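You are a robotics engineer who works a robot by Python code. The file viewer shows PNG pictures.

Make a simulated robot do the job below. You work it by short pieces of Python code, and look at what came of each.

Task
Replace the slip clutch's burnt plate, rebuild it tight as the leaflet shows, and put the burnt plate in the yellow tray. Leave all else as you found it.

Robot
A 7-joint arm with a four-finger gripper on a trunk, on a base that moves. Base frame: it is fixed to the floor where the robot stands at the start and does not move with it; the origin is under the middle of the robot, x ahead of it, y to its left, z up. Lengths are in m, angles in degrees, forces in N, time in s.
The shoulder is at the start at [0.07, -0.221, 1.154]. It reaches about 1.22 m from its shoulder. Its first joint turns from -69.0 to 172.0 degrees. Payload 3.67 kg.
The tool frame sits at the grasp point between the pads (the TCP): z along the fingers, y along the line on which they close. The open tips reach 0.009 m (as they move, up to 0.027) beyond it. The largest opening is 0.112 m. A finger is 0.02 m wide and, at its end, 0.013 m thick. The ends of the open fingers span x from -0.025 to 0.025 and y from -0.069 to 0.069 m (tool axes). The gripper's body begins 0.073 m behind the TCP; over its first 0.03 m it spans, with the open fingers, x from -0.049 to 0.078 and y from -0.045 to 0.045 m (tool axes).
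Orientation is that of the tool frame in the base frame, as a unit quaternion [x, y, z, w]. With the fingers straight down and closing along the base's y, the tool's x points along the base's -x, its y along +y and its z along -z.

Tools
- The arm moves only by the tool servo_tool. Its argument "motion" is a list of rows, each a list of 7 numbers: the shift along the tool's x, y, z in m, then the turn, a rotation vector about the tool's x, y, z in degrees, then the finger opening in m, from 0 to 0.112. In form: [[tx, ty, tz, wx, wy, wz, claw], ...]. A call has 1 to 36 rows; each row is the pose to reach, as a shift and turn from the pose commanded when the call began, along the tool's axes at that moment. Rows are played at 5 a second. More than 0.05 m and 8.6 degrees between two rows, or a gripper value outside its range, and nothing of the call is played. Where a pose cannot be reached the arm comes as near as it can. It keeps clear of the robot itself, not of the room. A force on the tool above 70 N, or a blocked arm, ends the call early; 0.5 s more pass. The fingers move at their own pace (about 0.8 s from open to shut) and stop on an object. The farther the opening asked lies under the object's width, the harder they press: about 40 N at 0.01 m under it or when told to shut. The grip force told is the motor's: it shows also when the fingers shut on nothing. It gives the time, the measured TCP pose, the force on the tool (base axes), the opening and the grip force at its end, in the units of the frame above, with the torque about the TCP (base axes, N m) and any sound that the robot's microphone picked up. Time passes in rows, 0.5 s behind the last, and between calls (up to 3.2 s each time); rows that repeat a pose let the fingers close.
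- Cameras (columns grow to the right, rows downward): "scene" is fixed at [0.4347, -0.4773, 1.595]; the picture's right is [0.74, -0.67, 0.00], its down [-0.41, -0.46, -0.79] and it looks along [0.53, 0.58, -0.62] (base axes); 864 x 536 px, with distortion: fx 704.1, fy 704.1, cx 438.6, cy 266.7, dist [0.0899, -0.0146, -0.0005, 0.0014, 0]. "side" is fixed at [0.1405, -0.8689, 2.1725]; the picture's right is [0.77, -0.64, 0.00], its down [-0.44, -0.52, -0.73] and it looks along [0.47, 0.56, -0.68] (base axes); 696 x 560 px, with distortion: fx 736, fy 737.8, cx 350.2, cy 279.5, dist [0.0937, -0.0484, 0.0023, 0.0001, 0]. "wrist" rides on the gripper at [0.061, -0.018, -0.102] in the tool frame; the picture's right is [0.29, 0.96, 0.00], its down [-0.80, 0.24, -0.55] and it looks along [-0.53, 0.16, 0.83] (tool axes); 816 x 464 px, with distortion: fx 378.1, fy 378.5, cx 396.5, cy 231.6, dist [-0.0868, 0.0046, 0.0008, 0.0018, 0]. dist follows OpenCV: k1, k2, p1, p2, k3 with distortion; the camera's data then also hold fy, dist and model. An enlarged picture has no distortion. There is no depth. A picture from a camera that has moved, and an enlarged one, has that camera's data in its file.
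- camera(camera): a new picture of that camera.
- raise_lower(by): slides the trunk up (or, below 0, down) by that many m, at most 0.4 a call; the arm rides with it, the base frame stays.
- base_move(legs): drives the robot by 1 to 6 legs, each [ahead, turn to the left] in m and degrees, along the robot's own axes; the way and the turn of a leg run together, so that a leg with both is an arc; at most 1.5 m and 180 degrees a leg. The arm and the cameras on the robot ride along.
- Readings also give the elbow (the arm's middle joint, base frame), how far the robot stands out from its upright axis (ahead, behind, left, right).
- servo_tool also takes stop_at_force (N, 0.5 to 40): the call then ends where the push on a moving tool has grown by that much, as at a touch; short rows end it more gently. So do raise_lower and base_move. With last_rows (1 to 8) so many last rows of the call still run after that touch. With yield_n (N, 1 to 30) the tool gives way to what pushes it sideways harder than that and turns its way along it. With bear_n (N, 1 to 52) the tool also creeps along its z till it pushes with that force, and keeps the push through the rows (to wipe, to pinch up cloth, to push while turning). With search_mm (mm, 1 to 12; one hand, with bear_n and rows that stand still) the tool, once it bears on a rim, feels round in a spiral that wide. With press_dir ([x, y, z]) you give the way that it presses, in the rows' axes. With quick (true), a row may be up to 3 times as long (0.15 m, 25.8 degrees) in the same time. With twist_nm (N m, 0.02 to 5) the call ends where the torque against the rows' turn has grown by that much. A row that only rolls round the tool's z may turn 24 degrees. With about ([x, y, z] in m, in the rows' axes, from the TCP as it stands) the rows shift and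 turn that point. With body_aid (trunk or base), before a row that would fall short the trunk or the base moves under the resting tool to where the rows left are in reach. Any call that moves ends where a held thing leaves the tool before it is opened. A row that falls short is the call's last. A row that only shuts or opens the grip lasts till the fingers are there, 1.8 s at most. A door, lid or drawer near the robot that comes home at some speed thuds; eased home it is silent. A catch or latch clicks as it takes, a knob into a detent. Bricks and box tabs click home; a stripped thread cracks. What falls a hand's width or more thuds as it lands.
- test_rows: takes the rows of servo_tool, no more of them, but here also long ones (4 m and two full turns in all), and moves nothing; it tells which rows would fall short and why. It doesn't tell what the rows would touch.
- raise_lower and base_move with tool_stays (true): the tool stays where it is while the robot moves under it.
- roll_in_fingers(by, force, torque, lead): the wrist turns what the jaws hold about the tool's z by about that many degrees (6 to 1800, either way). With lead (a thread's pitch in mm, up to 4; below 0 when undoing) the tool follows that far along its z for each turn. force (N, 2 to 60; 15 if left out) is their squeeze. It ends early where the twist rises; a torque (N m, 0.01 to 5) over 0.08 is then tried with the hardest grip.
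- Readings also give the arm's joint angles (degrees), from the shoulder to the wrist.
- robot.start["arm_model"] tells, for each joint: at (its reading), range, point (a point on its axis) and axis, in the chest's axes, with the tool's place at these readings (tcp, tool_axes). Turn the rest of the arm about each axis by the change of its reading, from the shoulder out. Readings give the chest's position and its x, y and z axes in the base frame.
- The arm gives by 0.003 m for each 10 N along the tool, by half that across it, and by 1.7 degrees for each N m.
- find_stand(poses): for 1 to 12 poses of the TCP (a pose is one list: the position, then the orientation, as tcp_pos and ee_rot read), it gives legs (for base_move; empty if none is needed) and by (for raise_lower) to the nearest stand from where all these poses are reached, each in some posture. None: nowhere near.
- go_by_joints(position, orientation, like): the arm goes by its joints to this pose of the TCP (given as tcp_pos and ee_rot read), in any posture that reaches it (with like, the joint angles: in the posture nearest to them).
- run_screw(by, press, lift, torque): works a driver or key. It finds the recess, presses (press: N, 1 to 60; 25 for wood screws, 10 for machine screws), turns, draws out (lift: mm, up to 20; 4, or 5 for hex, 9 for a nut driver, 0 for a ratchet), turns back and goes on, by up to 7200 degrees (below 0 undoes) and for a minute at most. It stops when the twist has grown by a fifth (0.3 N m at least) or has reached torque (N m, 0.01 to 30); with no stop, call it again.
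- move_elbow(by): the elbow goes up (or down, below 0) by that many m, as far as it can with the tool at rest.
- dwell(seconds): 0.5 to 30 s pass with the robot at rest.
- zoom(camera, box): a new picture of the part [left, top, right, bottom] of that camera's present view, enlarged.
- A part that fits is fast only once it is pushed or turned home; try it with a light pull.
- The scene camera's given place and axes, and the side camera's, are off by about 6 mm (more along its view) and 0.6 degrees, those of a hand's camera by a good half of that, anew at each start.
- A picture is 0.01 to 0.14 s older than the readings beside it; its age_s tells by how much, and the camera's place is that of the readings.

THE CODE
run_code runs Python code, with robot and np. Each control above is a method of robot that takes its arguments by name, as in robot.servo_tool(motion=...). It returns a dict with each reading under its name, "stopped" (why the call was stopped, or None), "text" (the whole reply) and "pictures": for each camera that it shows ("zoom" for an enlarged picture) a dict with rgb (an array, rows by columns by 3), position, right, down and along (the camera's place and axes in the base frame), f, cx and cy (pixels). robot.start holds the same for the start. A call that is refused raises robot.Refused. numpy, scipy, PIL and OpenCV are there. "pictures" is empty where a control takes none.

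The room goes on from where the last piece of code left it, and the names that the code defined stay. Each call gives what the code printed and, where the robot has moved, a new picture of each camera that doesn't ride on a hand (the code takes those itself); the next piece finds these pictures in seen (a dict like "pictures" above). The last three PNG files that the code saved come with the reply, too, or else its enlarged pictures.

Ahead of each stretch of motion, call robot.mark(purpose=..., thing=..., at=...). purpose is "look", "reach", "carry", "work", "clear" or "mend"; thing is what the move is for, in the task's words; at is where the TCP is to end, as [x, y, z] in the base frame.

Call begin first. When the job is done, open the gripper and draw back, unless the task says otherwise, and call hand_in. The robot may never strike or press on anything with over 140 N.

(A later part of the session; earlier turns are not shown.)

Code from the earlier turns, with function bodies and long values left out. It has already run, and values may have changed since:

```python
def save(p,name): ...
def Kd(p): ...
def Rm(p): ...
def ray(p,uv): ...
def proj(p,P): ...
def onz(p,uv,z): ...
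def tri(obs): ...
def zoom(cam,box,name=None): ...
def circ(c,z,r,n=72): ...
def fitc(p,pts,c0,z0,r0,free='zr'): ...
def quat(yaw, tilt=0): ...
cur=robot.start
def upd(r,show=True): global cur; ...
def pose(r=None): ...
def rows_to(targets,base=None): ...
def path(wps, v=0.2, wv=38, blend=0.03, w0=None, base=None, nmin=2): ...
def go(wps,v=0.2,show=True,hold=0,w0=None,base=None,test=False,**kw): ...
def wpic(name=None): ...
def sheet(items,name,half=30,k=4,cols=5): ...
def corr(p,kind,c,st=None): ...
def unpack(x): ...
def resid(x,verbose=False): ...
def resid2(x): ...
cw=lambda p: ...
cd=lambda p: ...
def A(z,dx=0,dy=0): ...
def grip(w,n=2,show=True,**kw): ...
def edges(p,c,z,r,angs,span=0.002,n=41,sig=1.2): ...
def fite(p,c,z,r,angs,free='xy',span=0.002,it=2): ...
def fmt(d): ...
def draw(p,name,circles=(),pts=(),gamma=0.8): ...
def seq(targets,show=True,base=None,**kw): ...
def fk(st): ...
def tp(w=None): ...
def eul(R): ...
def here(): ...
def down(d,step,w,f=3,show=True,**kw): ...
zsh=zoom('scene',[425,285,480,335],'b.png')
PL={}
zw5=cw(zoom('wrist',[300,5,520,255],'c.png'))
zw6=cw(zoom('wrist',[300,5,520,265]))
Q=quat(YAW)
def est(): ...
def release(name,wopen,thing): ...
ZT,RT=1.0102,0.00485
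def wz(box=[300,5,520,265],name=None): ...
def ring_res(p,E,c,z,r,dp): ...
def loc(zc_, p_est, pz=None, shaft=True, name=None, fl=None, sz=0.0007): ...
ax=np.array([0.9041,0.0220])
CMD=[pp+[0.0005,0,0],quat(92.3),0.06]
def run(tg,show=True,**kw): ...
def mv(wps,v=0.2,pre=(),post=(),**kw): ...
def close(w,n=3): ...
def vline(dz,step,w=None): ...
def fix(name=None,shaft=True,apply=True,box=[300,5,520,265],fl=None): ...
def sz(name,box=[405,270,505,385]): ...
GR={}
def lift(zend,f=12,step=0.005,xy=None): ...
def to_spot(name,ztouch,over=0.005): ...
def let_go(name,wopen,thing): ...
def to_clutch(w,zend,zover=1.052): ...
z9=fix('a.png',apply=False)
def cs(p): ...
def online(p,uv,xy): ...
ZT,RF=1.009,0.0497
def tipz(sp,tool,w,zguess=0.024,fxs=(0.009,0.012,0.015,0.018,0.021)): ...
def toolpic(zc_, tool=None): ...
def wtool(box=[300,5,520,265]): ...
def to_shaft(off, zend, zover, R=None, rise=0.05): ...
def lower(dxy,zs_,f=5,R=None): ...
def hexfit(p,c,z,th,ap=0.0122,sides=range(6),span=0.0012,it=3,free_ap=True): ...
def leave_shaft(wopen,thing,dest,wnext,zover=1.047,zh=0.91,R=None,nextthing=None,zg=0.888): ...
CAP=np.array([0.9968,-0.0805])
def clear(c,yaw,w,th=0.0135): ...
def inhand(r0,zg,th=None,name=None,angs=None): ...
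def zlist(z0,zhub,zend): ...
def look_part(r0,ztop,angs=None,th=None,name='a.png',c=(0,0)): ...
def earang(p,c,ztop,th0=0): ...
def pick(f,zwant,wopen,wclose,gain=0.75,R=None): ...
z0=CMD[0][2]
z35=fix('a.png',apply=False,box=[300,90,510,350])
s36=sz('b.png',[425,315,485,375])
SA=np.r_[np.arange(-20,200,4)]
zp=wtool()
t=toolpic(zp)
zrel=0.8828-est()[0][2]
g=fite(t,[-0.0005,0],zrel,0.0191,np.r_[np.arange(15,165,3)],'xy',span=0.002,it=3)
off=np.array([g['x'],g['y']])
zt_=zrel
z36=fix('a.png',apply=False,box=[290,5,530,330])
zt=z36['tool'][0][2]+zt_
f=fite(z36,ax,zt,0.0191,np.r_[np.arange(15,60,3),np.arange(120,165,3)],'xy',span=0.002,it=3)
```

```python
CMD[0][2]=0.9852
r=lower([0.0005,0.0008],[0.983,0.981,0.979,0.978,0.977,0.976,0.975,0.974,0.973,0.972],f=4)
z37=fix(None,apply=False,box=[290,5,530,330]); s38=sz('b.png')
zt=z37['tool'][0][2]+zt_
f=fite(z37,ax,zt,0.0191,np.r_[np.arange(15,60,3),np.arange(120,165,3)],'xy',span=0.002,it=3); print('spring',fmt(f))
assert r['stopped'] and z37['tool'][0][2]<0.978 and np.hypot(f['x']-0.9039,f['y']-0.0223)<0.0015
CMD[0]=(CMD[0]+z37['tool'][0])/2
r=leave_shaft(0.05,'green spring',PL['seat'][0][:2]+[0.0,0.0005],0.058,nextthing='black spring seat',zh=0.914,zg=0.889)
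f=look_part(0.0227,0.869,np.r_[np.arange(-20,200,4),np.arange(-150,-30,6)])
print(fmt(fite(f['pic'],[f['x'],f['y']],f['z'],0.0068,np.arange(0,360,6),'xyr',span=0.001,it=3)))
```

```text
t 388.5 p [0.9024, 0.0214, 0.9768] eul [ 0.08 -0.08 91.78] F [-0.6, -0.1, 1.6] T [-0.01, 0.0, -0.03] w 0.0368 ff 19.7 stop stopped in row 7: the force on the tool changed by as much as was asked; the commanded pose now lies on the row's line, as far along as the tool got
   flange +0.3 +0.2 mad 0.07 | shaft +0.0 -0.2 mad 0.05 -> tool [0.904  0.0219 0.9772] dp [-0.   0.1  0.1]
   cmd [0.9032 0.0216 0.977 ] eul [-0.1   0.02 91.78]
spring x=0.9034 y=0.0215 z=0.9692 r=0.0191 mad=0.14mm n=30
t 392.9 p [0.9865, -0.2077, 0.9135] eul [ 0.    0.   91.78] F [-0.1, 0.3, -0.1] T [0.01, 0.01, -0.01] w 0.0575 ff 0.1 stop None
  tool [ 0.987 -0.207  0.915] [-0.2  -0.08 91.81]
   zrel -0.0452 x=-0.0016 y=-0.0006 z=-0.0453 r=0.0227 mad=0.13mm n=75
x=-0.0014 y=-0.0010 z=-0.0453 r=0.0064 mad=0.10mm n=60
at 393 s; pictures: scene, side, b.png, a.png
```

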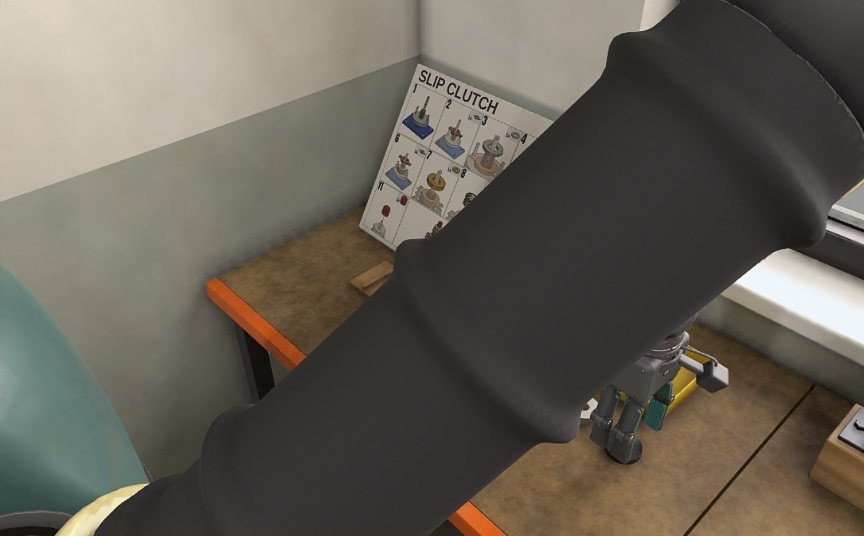

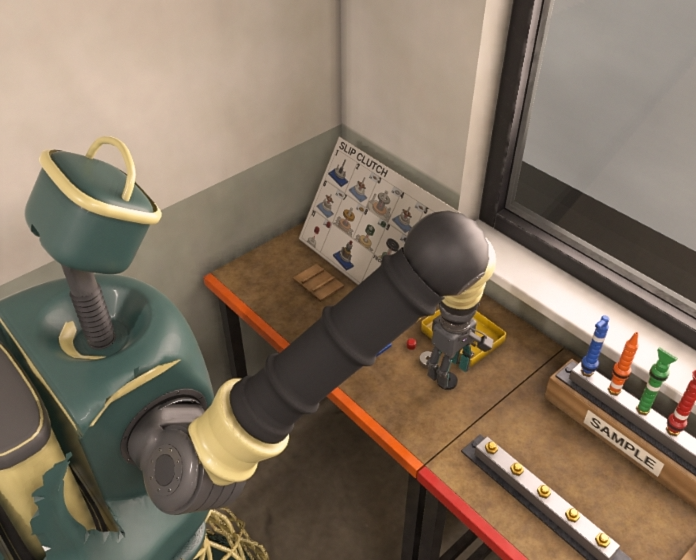

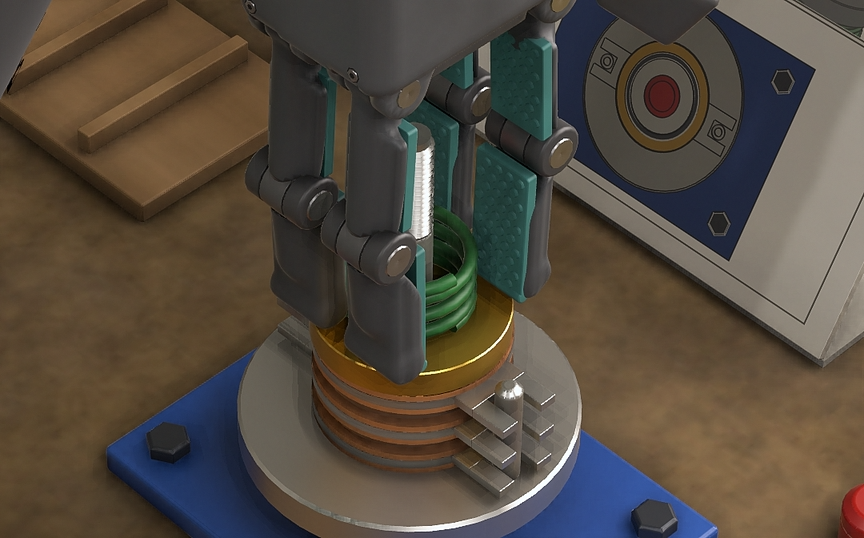

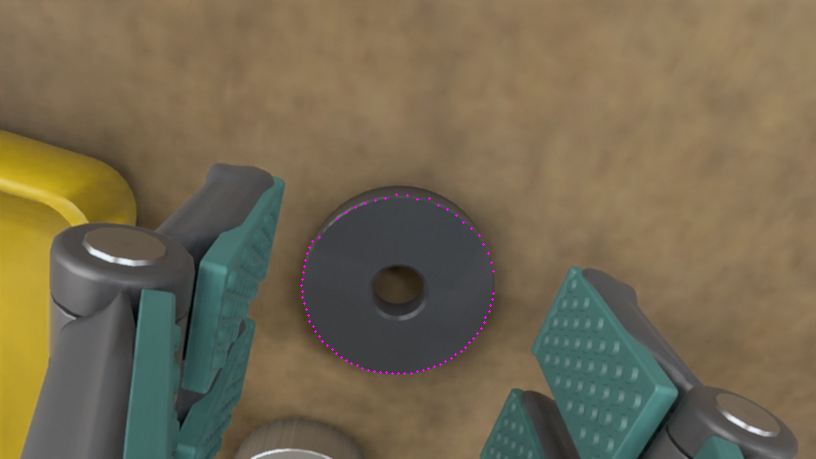

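```python
pick(f,-0.0202,0.055,0.036)
assert 0.042<cur['grip_width']<0.046
off,zt_,_=inhand(0.0227,-0.0205,angs=np.r_[np.arange(20,160,3),np.arange(-150,-30,5)],name='c.png')
def to_tip(off,zend,zover,R=None):
    R=R or Q; p=CMD[0]; w=CMD[2]; c=ax-np.array(off[:2]); d=c-p[:2]; u=d/np.linalg.norm(d)
    return mv([(p+[0,0,0.006],CMD[1],w),(p+[0,0,0.07],CMD[1],w),(np.r_[c-u*0.07,zover],R,w),(np.r_[c-u*0.012,zover+0.001],R,w),(np.r_[c,zover-0.002],R,w),(np.r_[c,zend],R,w)],v=[0.04,0.14,0.2,0.15,0.05,0.03])
robot.mark(purpose='carry',thing='black spring seat',at=A(0.998))
r=to_tip(off,1.009+0.0075-zt_+0.005,1.053)
z38=fix('a.png',apply=False,shaft=False); s39=sz('b.png',[415,265,495,345])
zt=z38['tool'][0][2]+zt_
f=fite(z38,ax,zt,0.0227,np.r_[np.arange(20,160,3)],'xy',span=0.003,it=3); print('seat',fmt(f))
print('scene',fmt(fite(s39,ax,zt,0.0227,np.r_[np.arange(-100,10,3)],'xy',span=0.002,it=3)))
```

```text
t 394.9 p [0.9871, -0.2089, 0.8882] eul [-0.09 -0.24 91.94] F [0.6, -0.2, -0.1] T [0.02, -0.02, 0.0] w 0.0438 ff 25.6 stop None
   mean force: [0.45, -0.1, 0.56]
   in hand x=-0.0005 y=0.0006 z=-0.0194 r=0.0227 mad=0.14mm n=71
t 398.3 p [0.9053, 0.0225, 1.041] eul [-0.16  0.16 91.78] F [-0.1, -0.5, -1.6] T [-0.01, -0.03, -0.01] w 0.0438 ff 25.5 stop None
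   flange +0.7 +0.9 mad 0.07 -> tool [0.905  0.0222 1.041 ] dp [-0.7 -0.8 -0. ]
   cmd [0.9046 0.0215 1.0409] eul [-0.14  0.05 91.84]
seat x=0.9046 y=0.0226 z=1.0216 r=0.0227 mad=0.05mm n=47
scene x=0.9048 y=0.0233 z=1.0216 r=0.0227 mad=0.11mm n=37
at 398 s; pictures: scene, side, c.png, a.png, b.png
```

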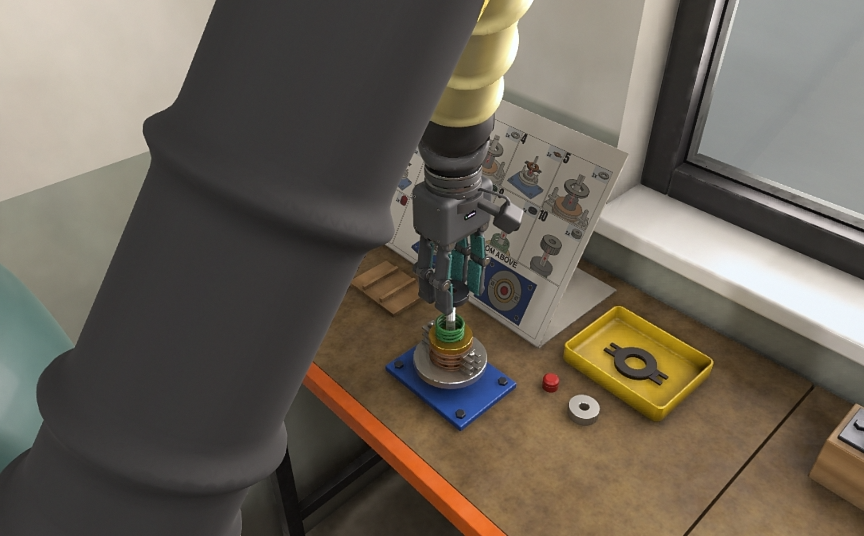

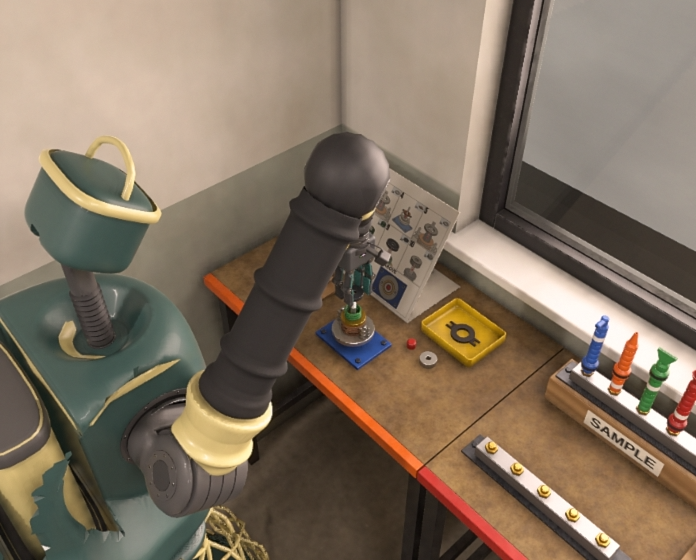

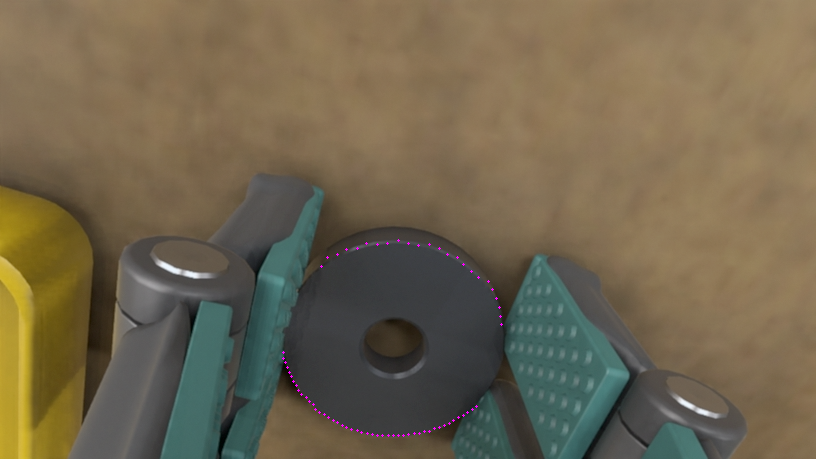

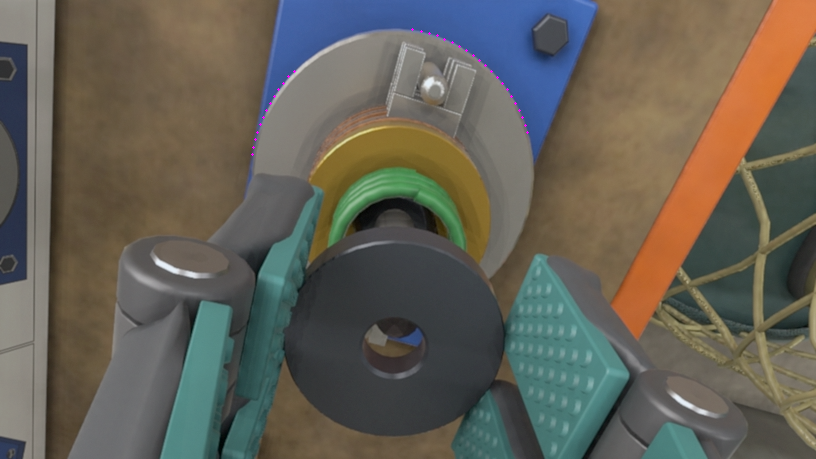

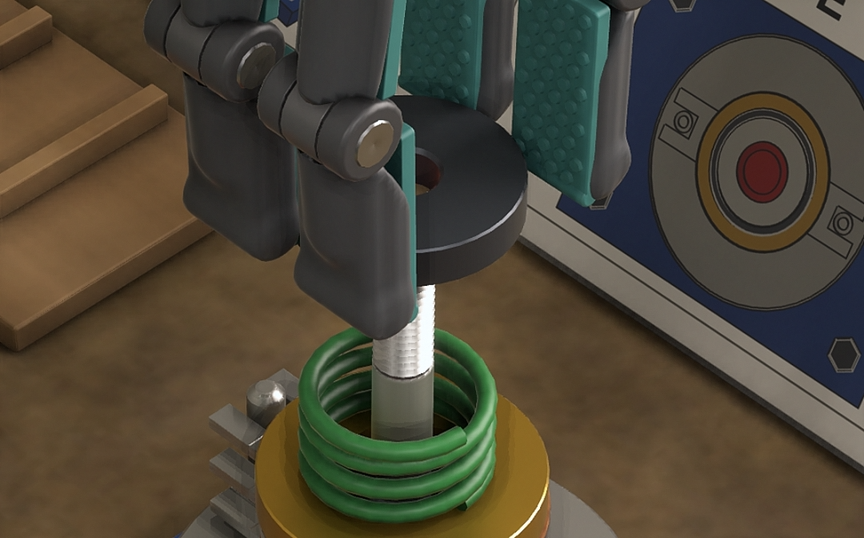

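```python
CMD[0][2]=1.041
r=lower([-0.0004,-0.0004],[1.039,1.0375,1.036,1.0345,1.033,1.0315,1.030,1.028,1.025,1.021,1.017,1.013,1.009,1.005,1.002,1.000,0.999,0.998,0.997,0.996,0.995,0.994,0.993],f=6)
z39=fix('a.png',apply=False,box=[290,5,530,330],shaft=cur['tcp_pos'][2]<1.02); s40=sz('b.png')
```

```text
t 403.4 p [0.9041, 0.0222, 0.9967] eul [-0.16  0.16 91.78] F [-1.0, 0.3, -0.1] T [0.04, 0.0, 0.0] w 0.0438 ff 25.8 stop stopped in row 23: the force on the tool changed by as much as was asked; the commanded pose now lies on the row's line, as far along as the tool got
   flange +0.5 +0.2 mad 0.08 | shaft +0.2 +0.1 mad 0.12 -> tool [0.9051 0.0215 0.9974] dp [-0.3  0.  -0.2]
   cmd [0.9047 0.0219 0.9972] eul [-0.21 -0.07 91.86]
at 403 s; pictures: scene, side, a.png, b.png
```

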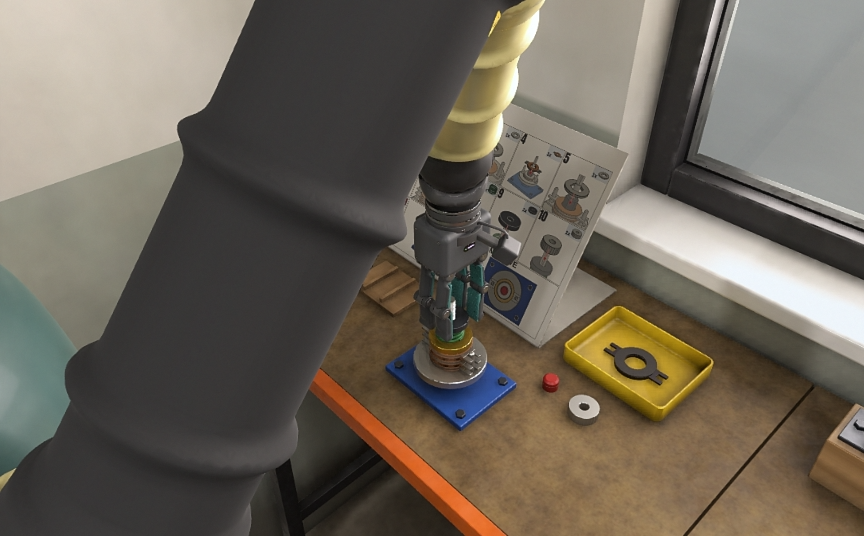

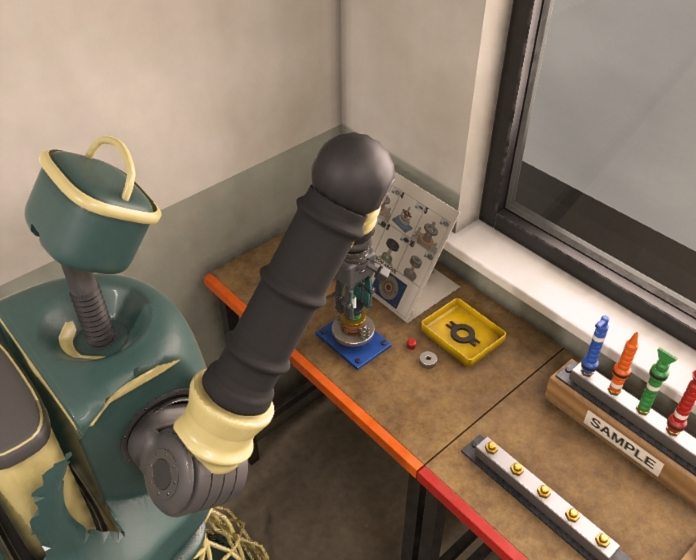

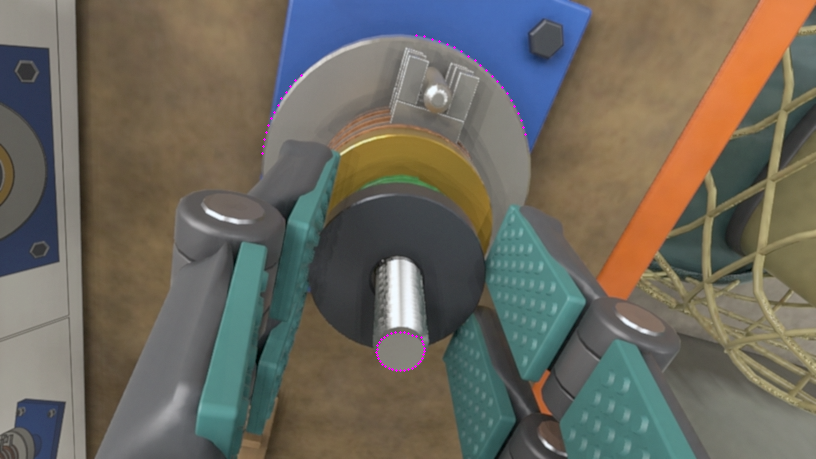

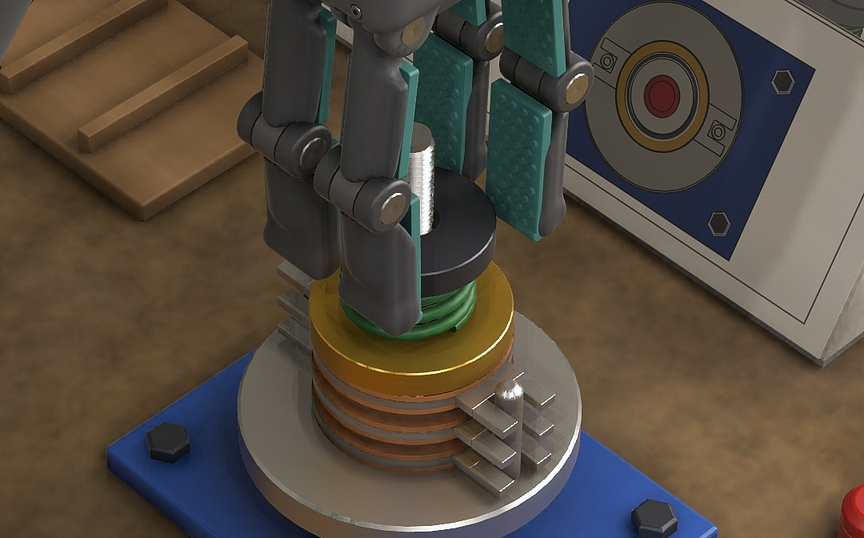

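```python
CMD[0]=np.array([0.9049,0.0216,0.9973])
r=leave_shaft(0.056,'black spring seat',PL['nut'][0][:2],0.052,nextthing='knurled nut',zh=0.918,zg=0.891)
f=look_part(0.0198,0.877,np.r_[np.arange(-10,190,4),np.arange(-150,-30,6)])
```

```text
t 407.4 p [0.9923, -0.1389, 0.918] eul [ 0.08  0.08 91.94] F [0.8, 0.9, -0.7] T [0.02, 0.01, 0.01] w 0.052 ff 0.1 stop None
  tool [ 0.9924 -0.1399  0.9187] [-0.1  -0.03 91.74]
   zrel -0.0412 x=0.0006 y=-0.0003 z=-0.0422 r=0.0198 mad=0.05mm n=70
at 407 s; pictures: scene, side, a.png
```

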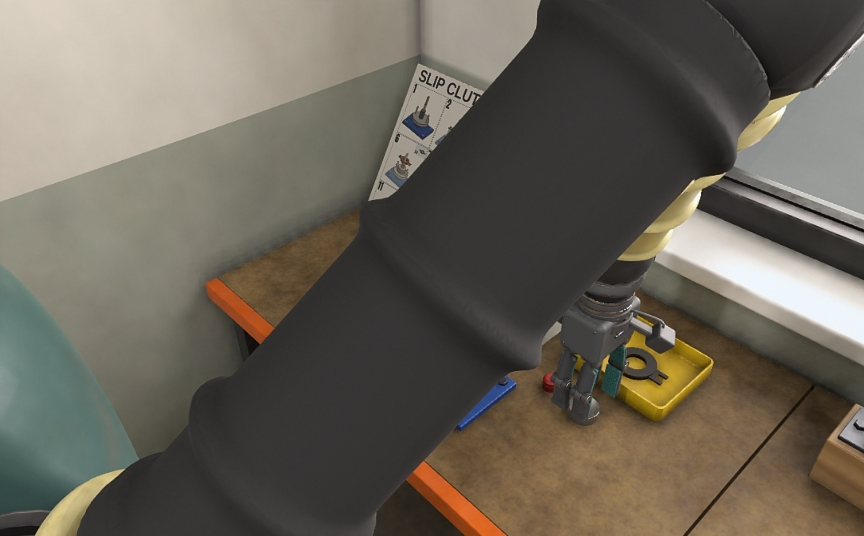

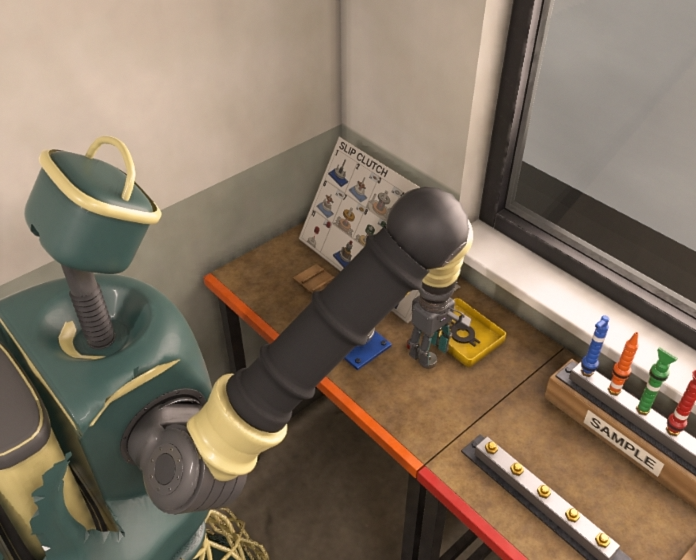

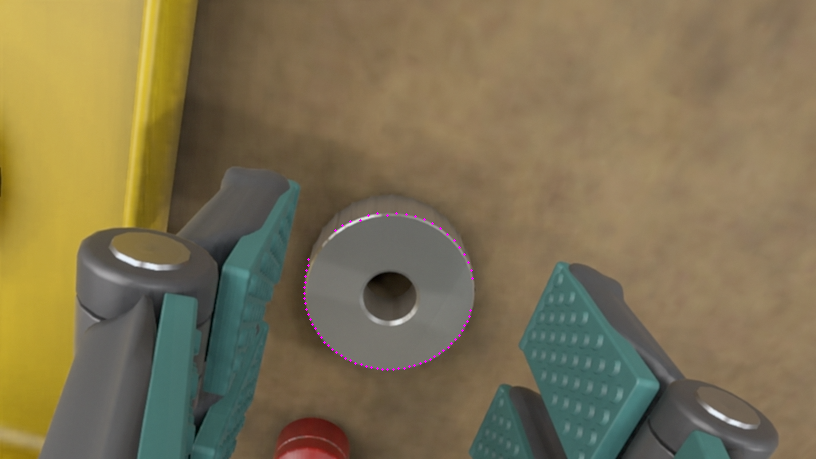

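```python
pick(f,-0.0148,0.05,0.030)
assert 0.036<cur['grip_width']<0.041
NA=np.r_[np.arange(20,160,3),np.arange(-150,-30,5)]
off,zt_,_=inhand(0.0198,-0.015,angs=NA,name='c.png')
robot.mark(purpose='carry',thing='knurled nut',at=A(1.018))
r=to_tip(off,1.009+0.0155-zt_+0.005,1.056)
z40=fix('a.png',apply=False,shaft=False); s41=sz('b.png',[415,265,495,345])
zt=z40['tool'][0][2]+zt_
f=fite(z40,ax,zt,0.0198,NA,'xy',span=0.003,it=3); print('nut',fmt(f))
print('scene',fmt(fite(s41,ax,zt,0.0199,np.r_[np.arange(-100,10,3)],'xy',span=0.002,it=3)))
```

```text
t 409.9 p [0.993, -0.1397, 0.8906] eul [ 0.16 -0.   91.94] F [-0.4, 0.6, 0.6] T [-0.03, 0.0, -0.04] w 0.0376 ff 23.8 stop None
   mean force: [0.11, 0.23, 0.39]
   in hand x=-0.0005 y=0.0001 z=-0.0157 r=0.0198 mad=0.05mm n=71
t 413.0 p [0.9044, 0.0216, 1.0435] eul [ 0.16 -0.   91.94] F [0.5, -0.4, -1.6] T [0.01, 0.02, -0.01] w 0.0376 ff 23.8 stop None
   flange -0.9 +1.9 mad 0.08 -> tool [0.9047 0.0218 1.0445] dp [ 0.9 -1.9 -0.2]
   cmd [0.9046 0.0219 1.0452] eul [ 0.04 -0.02 91.92]
nut x=0.9040 y=0.0218 z=1.0288 r=0.0198 mad=0.12mm n=71
scene x=0.9045 y=0.0223 z=1.0288 r=0.0199 mad=0.09mm n=37
at 413 s; pictures: scene, side, c.png, a.png, b.png
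```

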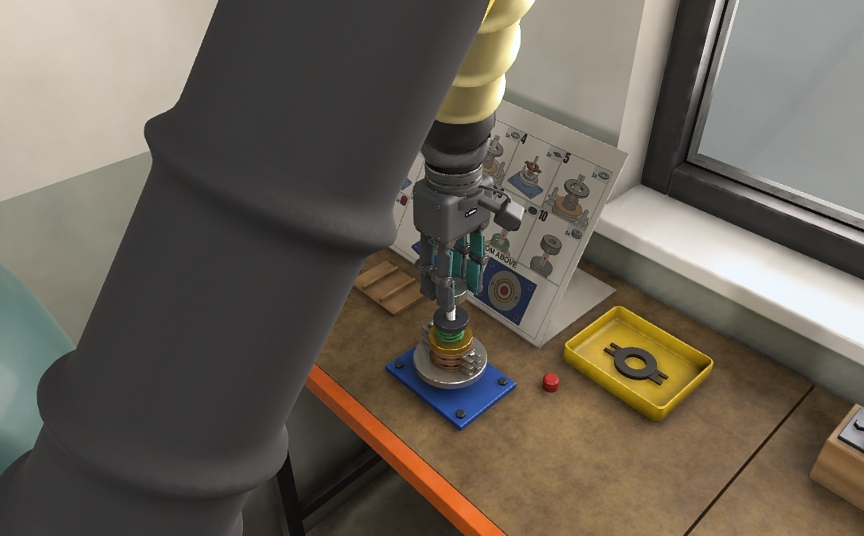

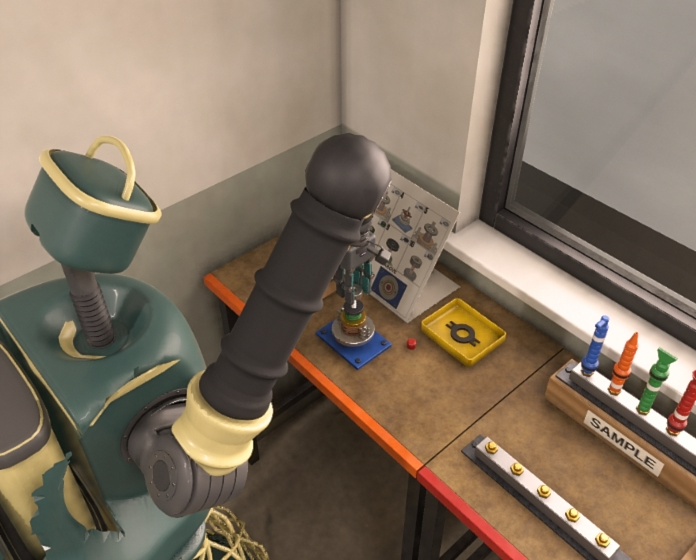

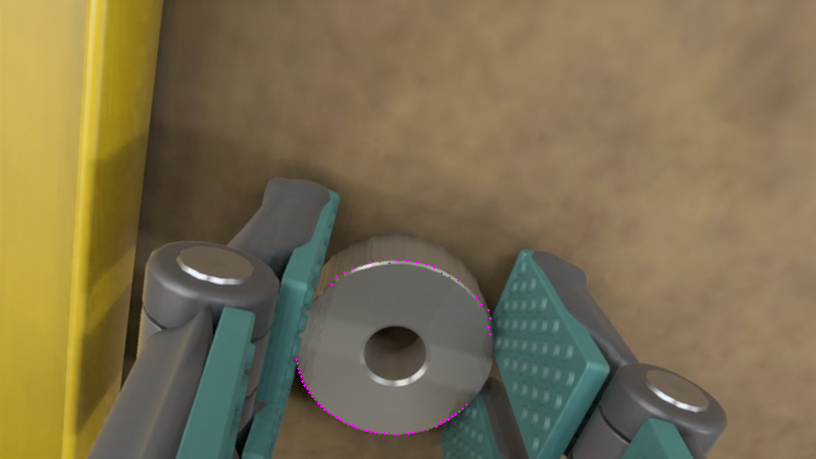

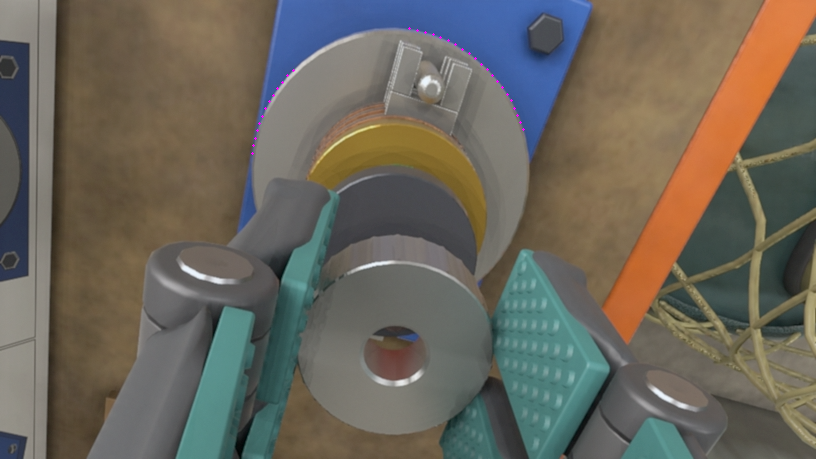

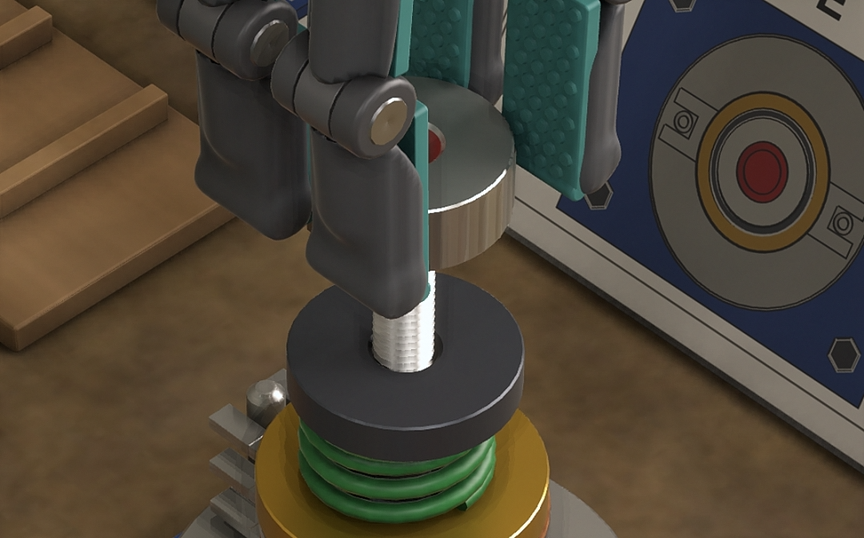

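```python
CMD[0][2]=1.0443
r=lower([0,0.0001],[1.042,1.0405,1.039,1.0375,1.036,1.0345,1.033,1.031,1.028,1.025,1.0225,1.021,1.020,1.019,1.018,1.017,1.016,1.015,1.014,1.013,1.012],f=5)
z41=fix('a.png',apply=False,box=[290,5,530,300],shaft=cur['tcp_pos'][2]<1.022); s42=sz('b.png',[415,265,495,345])
print(r['text'])
```

```text
t 417.2 p [0.9039, 0.0224, 1.0156] eul [ 0.24  0.08 91.78] F [-0.7, -3.5, 0.8] T [-0.13, 0.05, 0.0] w 0.0376 ff 23.4 stop stopped in row 19: the force on the tool changed by as much as was asked; the commanded pose now lies on the row's line, as far along as the tool got
   flange +0.3 +0.8 mad 0.08 | shaft -0.3 +1.2 mad 0.12 -> tool [0.9047 0.0218 1.0158] dp [ 0.1 -0.7 -0.8]
   cmd [0.9043 0.0224 1.0161] eul [ 0.08  0.06 91.84]
t: 417.2
tcp_pos: [0.9039, 0.0224, 1.0156]
ee_rot: [0.718, -0.696, -0.001, 0.002]
contact_force: [-0.7, -3.5, 0.8]
wrist_torque: [-0.13, 0.05, 0.0]
grip_width: 0.0376
finger_force: 23.4
joint angles: [147.2, 3.2, 33.2, 116.4, -30.7, -41.1, -40.2]
elbow: [0.6796, -0.2318, 1.5782]
joints allow a turn about the tool's z of: [90.0, -160.0]
trunk travel left (down, up): [-0.606, 0.234]
robot x, y, heading: [0.304, -0.0021, 0.1]
stands out: [0.67, 0.28, 0.3, 0.319]
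chest position: [0.3034, -0.0014, 1.1581]
chest axes: [[1.0, -0.0002, -0.0001], [0.0002, 1.0, 0.0005], [0.0001, -0.0005, 1.0]]
stopped in row 19: the force on the tool changed by as much as was asked; the commanded pose now lies on the row's line, as far along as the tool got
at 417 s; pictures: scene, side, a.png, b.png
```

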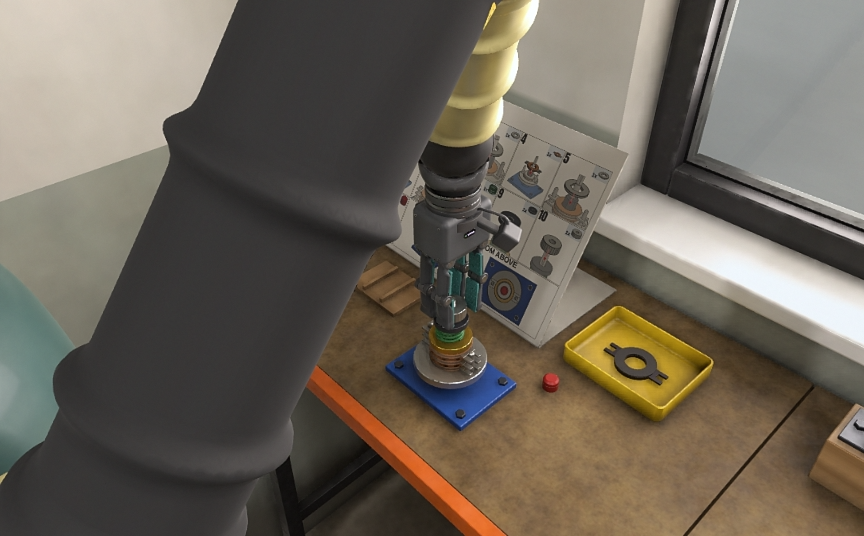

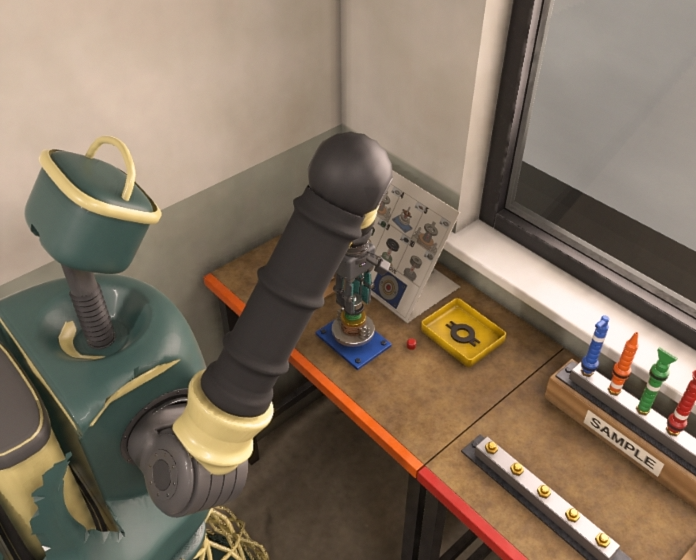

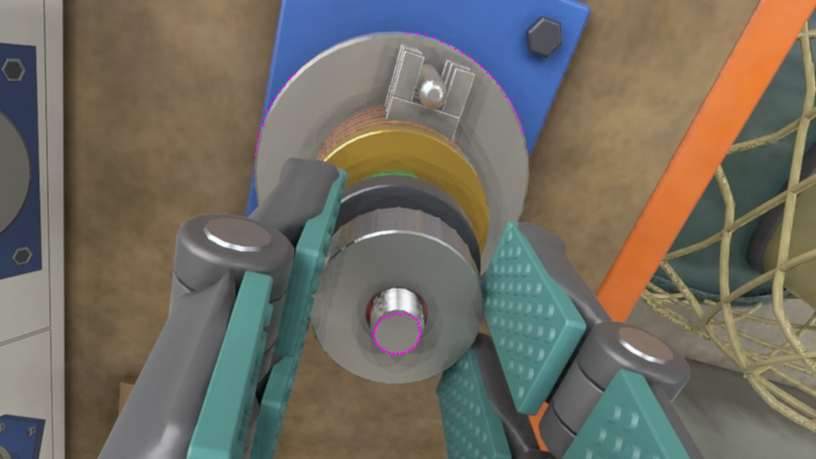

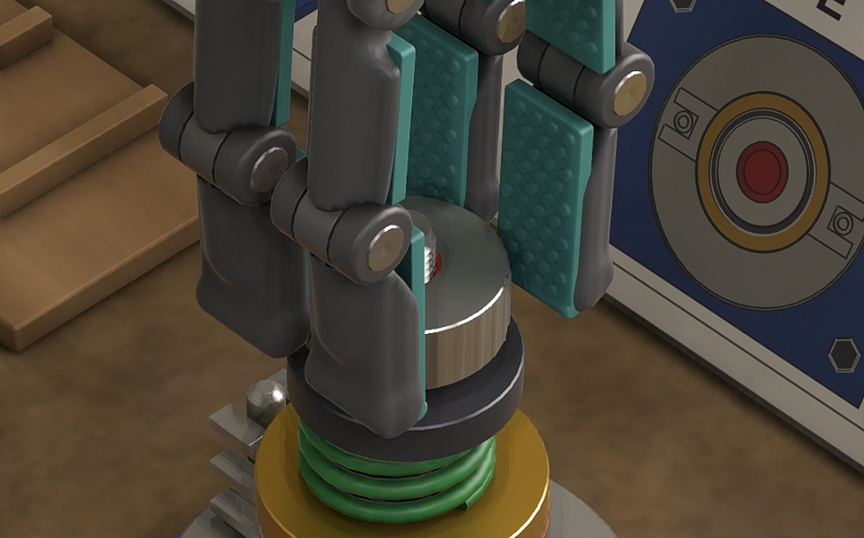

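```python
robot.mark(purpose='work',thing='knurled nut',at=A(1.008))
r=upd(robot.roll_in_fingers(by=1800,force=25,torque=0.8,lead=2)); print(r['text'])
here(); s43=sz('b.png',[415,265,495,345]); wz([290,5,530,300],'a.png');
```

```text
t 478.5 p [0.9044, 0.0224, 1.0114] eul [ 0.62 -0.46 20.28] F [1.0, -0.9, -0.4] T [0.0, 0.02, 0.0] w 0.0565 ff 0.1 stop None
t: 478.5
tcp_pos: [0.9044, 0.0224, 1.0114]
ee_rot: [-0.176, 0.984, 0.006, 0.003]
contact_force: [1.0, -0.9, -0.4]
mean force: [-0.14, -0.03, -0.41]
wrist_torque: [0.0, 0.02, 0.0]
grip_width: 0.0565
finger_force: 0.1
joint angles: [154.6, -11.1, 22.0, 116.9, 1.1, -35.0, 3.2]
elbow: [0.6215, -0.1096, 1.6003]
trunk travel left (down, up): [-0.606, 0.234]
robot x, y, heading: [0.304, -0.0021, 0.1]
stands out: [0.668, 0.28, 0.3, 0.3]
chest position: [0.3016, 0.0003, 1.1574]
chest axes: [[1.0, 0.0, -0.0001], [0.0, 1.0, 0.0001], [0.0001, -0.0001, 1.0]]
fingers rolled: 970.0
strokes: 6
  tool [0.9038 0.0226 1.0109] [ 0.61 -0.52 20.38]
at 479 s; pictures: scene, side, b.png, a.png
```

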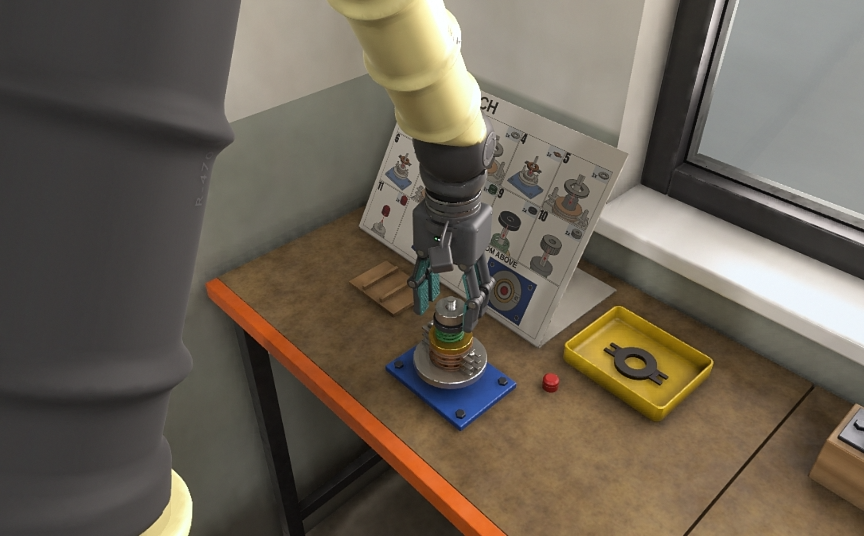

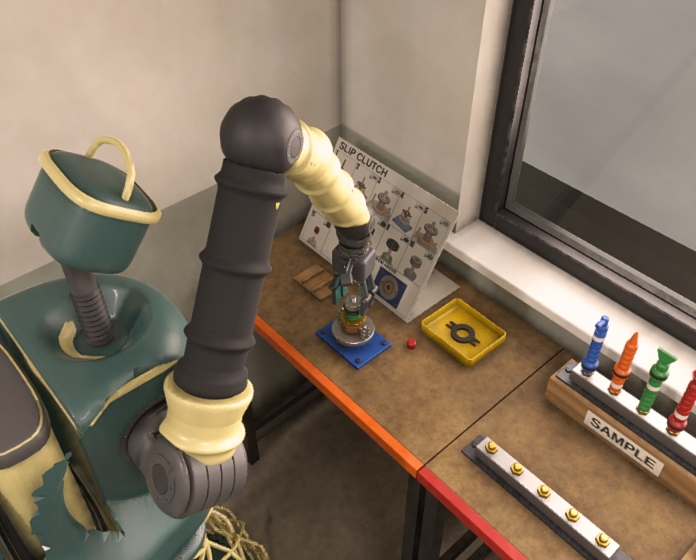

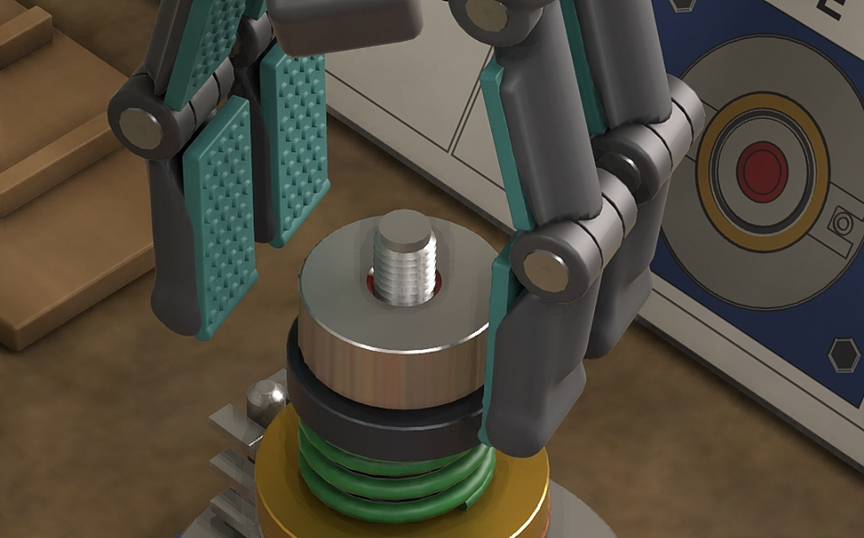

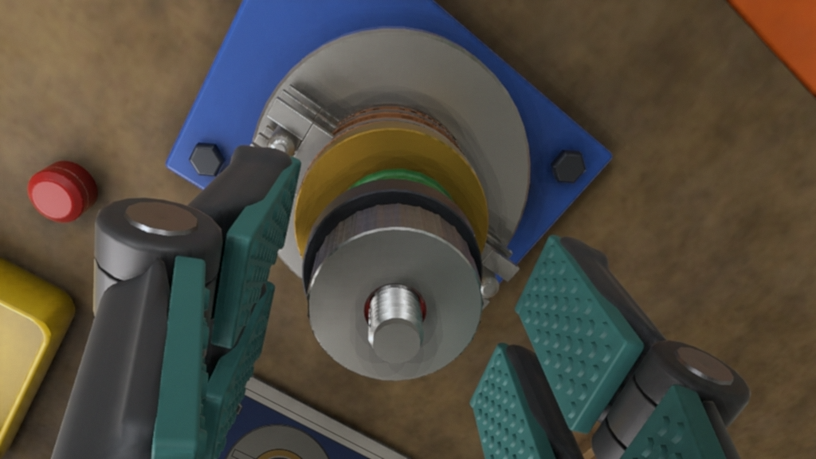

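```python
NTA=np.r_[np.arange(-230,-100,3)]
print('first',fmt(fite(cs(zsh),ax,0.993,0.0199,np.arange(-230,-100,3),'z',span=0.002,it=3)),'now',fmt(fite(s43,ax,0.995,0.0199,np.arange(-230,-100,3),'z',span=0.002,it=3)))
r=upd(robot.roll_in_fingers(by=900,force=25,torque=0.8,lead=2)); print(r['text'])
here(); s44=sz('b.png',[425,285,480,335]); wz([290,5,530,300],'a.png');
```

```text
first x=0.9041 y=0.0220 z=0.9923 r=0.0199 mad=0.12mm n=44 now x=0.9041 y=0.0220 z=0.9946 r=0.0199 mad=0.12mm n=44
t 532.5 p [0.9042, 0.0223, 1.0082] eul [  -0.47   -0.21 -175.87] F [-0.1, 0.5, -0.5] T [-0.02, -0.03, 0.0] w 0.0565 ff 0.0 stop the twist at the wrist rose to the torque asked for
t: 532.5
tcp_pos: [0.9042, 0.0223, 1.0082]
ee_rot: [0.999, 0.036, -0.002, -0.004]
contact_force: [-0.1, 0.5, -0.5]
mean force: [-0.15, 0.36, 0.05]
wrist_torque: [-0.02, -0.03, 0.0]
grip_width: 0.0565
finger_force: 0.0
joint angles: [134.2, 17.6, 48.4, 116.6, -55.6, -54.1, -112.7]
elbow: [0.7501, -0.3528, 1.4905]
trunk travel left (down, up): [-0.606, 0.234]
robot x, y, heading: [0.304, -0.0022, 0.1]
stands out: [0.687, 0.28, 0.3, 0.441]
chest position: [0.3017, 0.0002, 1.1576]
chest axes: [[1.0, 0.0, -0.0002], [0.0, 1.0, 0.0002], [0.0002, -0.0002, 1.0]]
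fingers rolled: 532.0
strokes: 6
stopped: the twist at the wrist rose to the torque asked for
  tool [0.9042 0.0214 1.0083] [  -0.49   -0.36 -175.87]
at 533 s; pictures: scene, side, b.png, a.png
```

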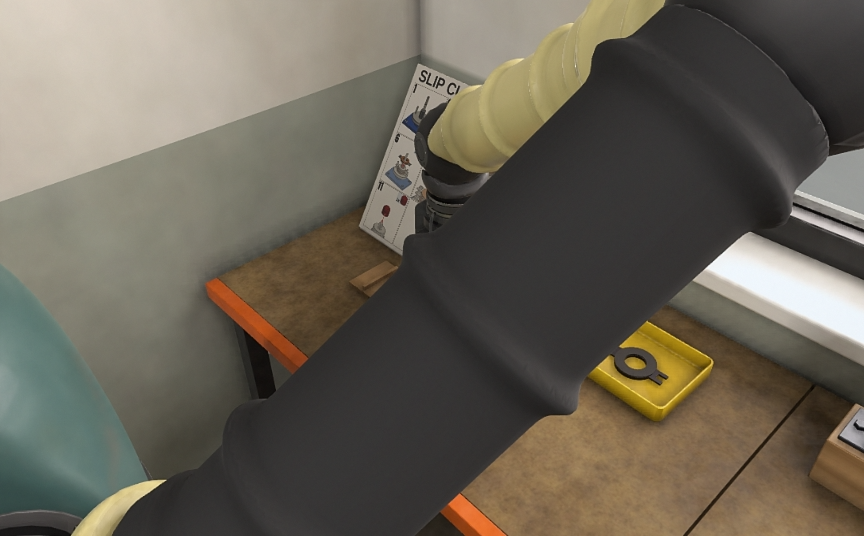

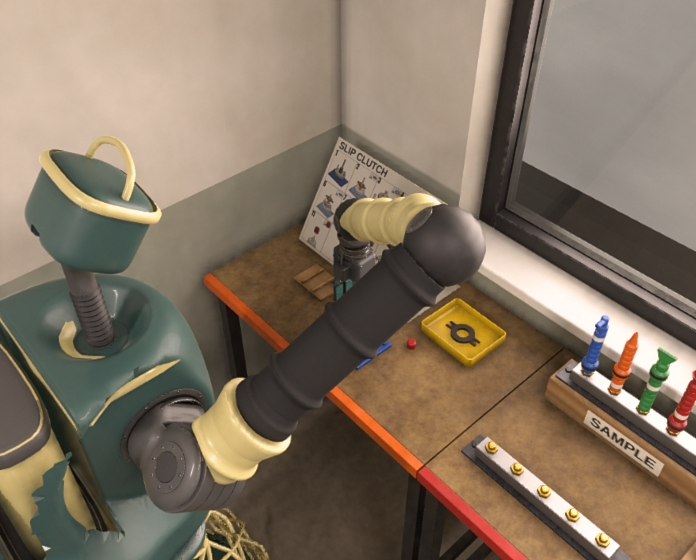

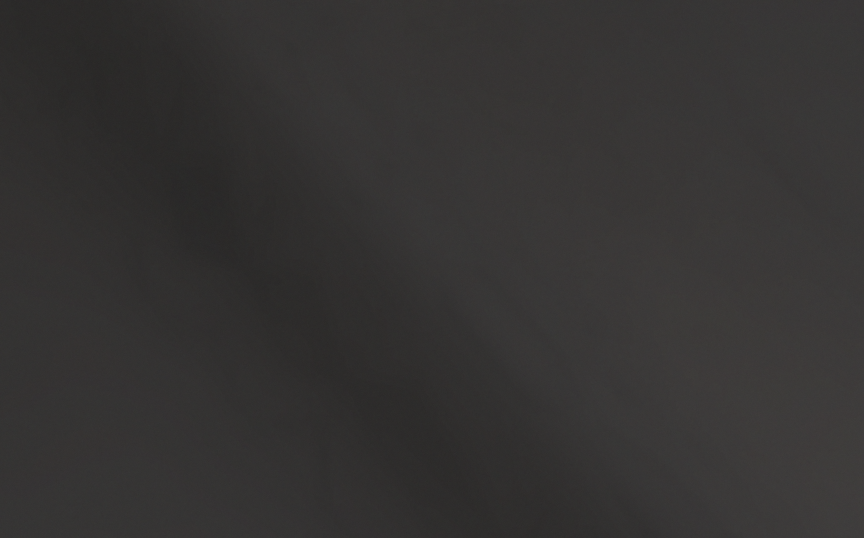

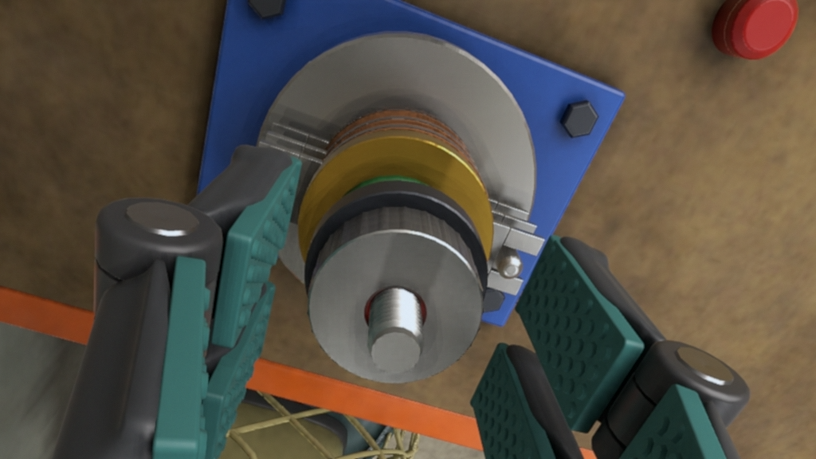

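```python
def nutz(zc_,z0=0.993):
    g=fite(zc_,ax,ZT,RT,np.arange(0,360,8),'xy',span=0.002,it=3)
    f=fite(zc_,[g['x'],g['y']],z0,0.0199,np.arange(0,360,4),'zr',span=0.0012,it=3); print(fmt(g),'|',fmt(f)); return f,g
nutz(zw5); nutz(zw6,0.9965)
zq=wtool([300,5,520,290]); f,g=nutz(zq); draw(zq,'a.png',[],[f['E'],g['E']])
```

```text
x=0.9051 y=0.0210 z=1.0090 r=0.0049 mad=0.10mm n=45 | x=0.9051 y=0.0210 z=0.9927 r=0.0200 mad=0.05mm n=90
x=0.9045 y=0.0216 z=1.0090 r=0.0049 mad=0.05mm n=45 | x=0.9045 y=0.0216 z=0.9967 r=0.0193 mad=0.13mm n=90
x=0.9040 y=0.0212 z=1.0090 r=0.0049 mad=0.08mm n=45 | x=0.9040 y=0.0212 z=0.9922 r=0.0198 mad=0.14mm n=90
at 533 s; pictures: a.png
```

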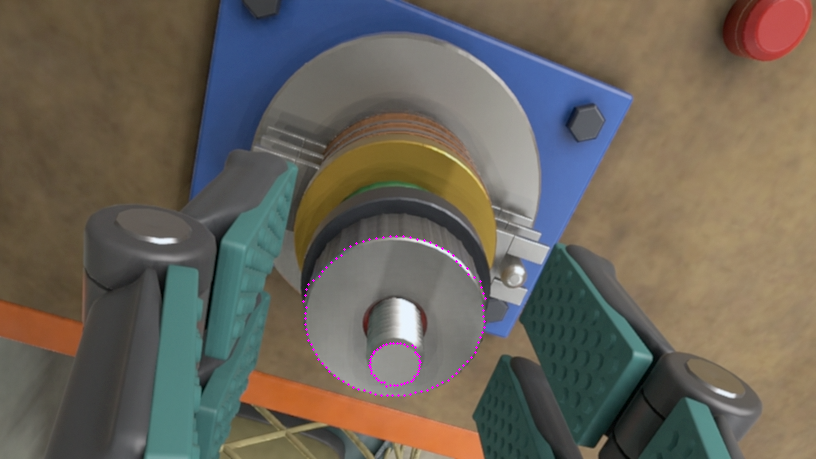

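```python
p,R=est(); CMD[0],CMD[1],CMD[2]=p,R,0.0565
robot.mark(purpose='reach',thing='red cap',at=[*CAP,0.889])
u=(CAP-ax)/np.linalg.norm(CAP-ax)
wps=[(np.r_[p[:2],1.045],quat(178),0.0565),(np.r_[ax+u*0.06,1.045],quat(140),0.045),([*CAP,0.97],quat(100),0.036),([*CAP,0.94],Q,0.036),([*CAP,0.918],Q,0.036)]
r=mv(wps,v=[0.1,0.15,0.18,0.12,0.08]); print(r['joint angles'])
f=look_part(0.0078,0.8788,np.arange(0,360,8))
```

```text
t 536.4 p [0.9988, -0.0806, 0.9169] eul [-0.08  0.24 92.11] F [-0.1, -0.5, -0.2] T [0.02, 0.01, 0.05] w 0.0363 ff 0.1 stop None
[135.3, 8.9, 24.3, 109.0, -40.0, -37.7, -46.5]
  tool [ 0.999  -0.0801  0.9169] [-0.13  0.28 92.21]
   zrel -0.0385 x=0.0021 y=-0.0046 z=-0.0288 r=0.0078 mad=0.27mm n=45
at 536 s; pictures: scene, side, a.png
```

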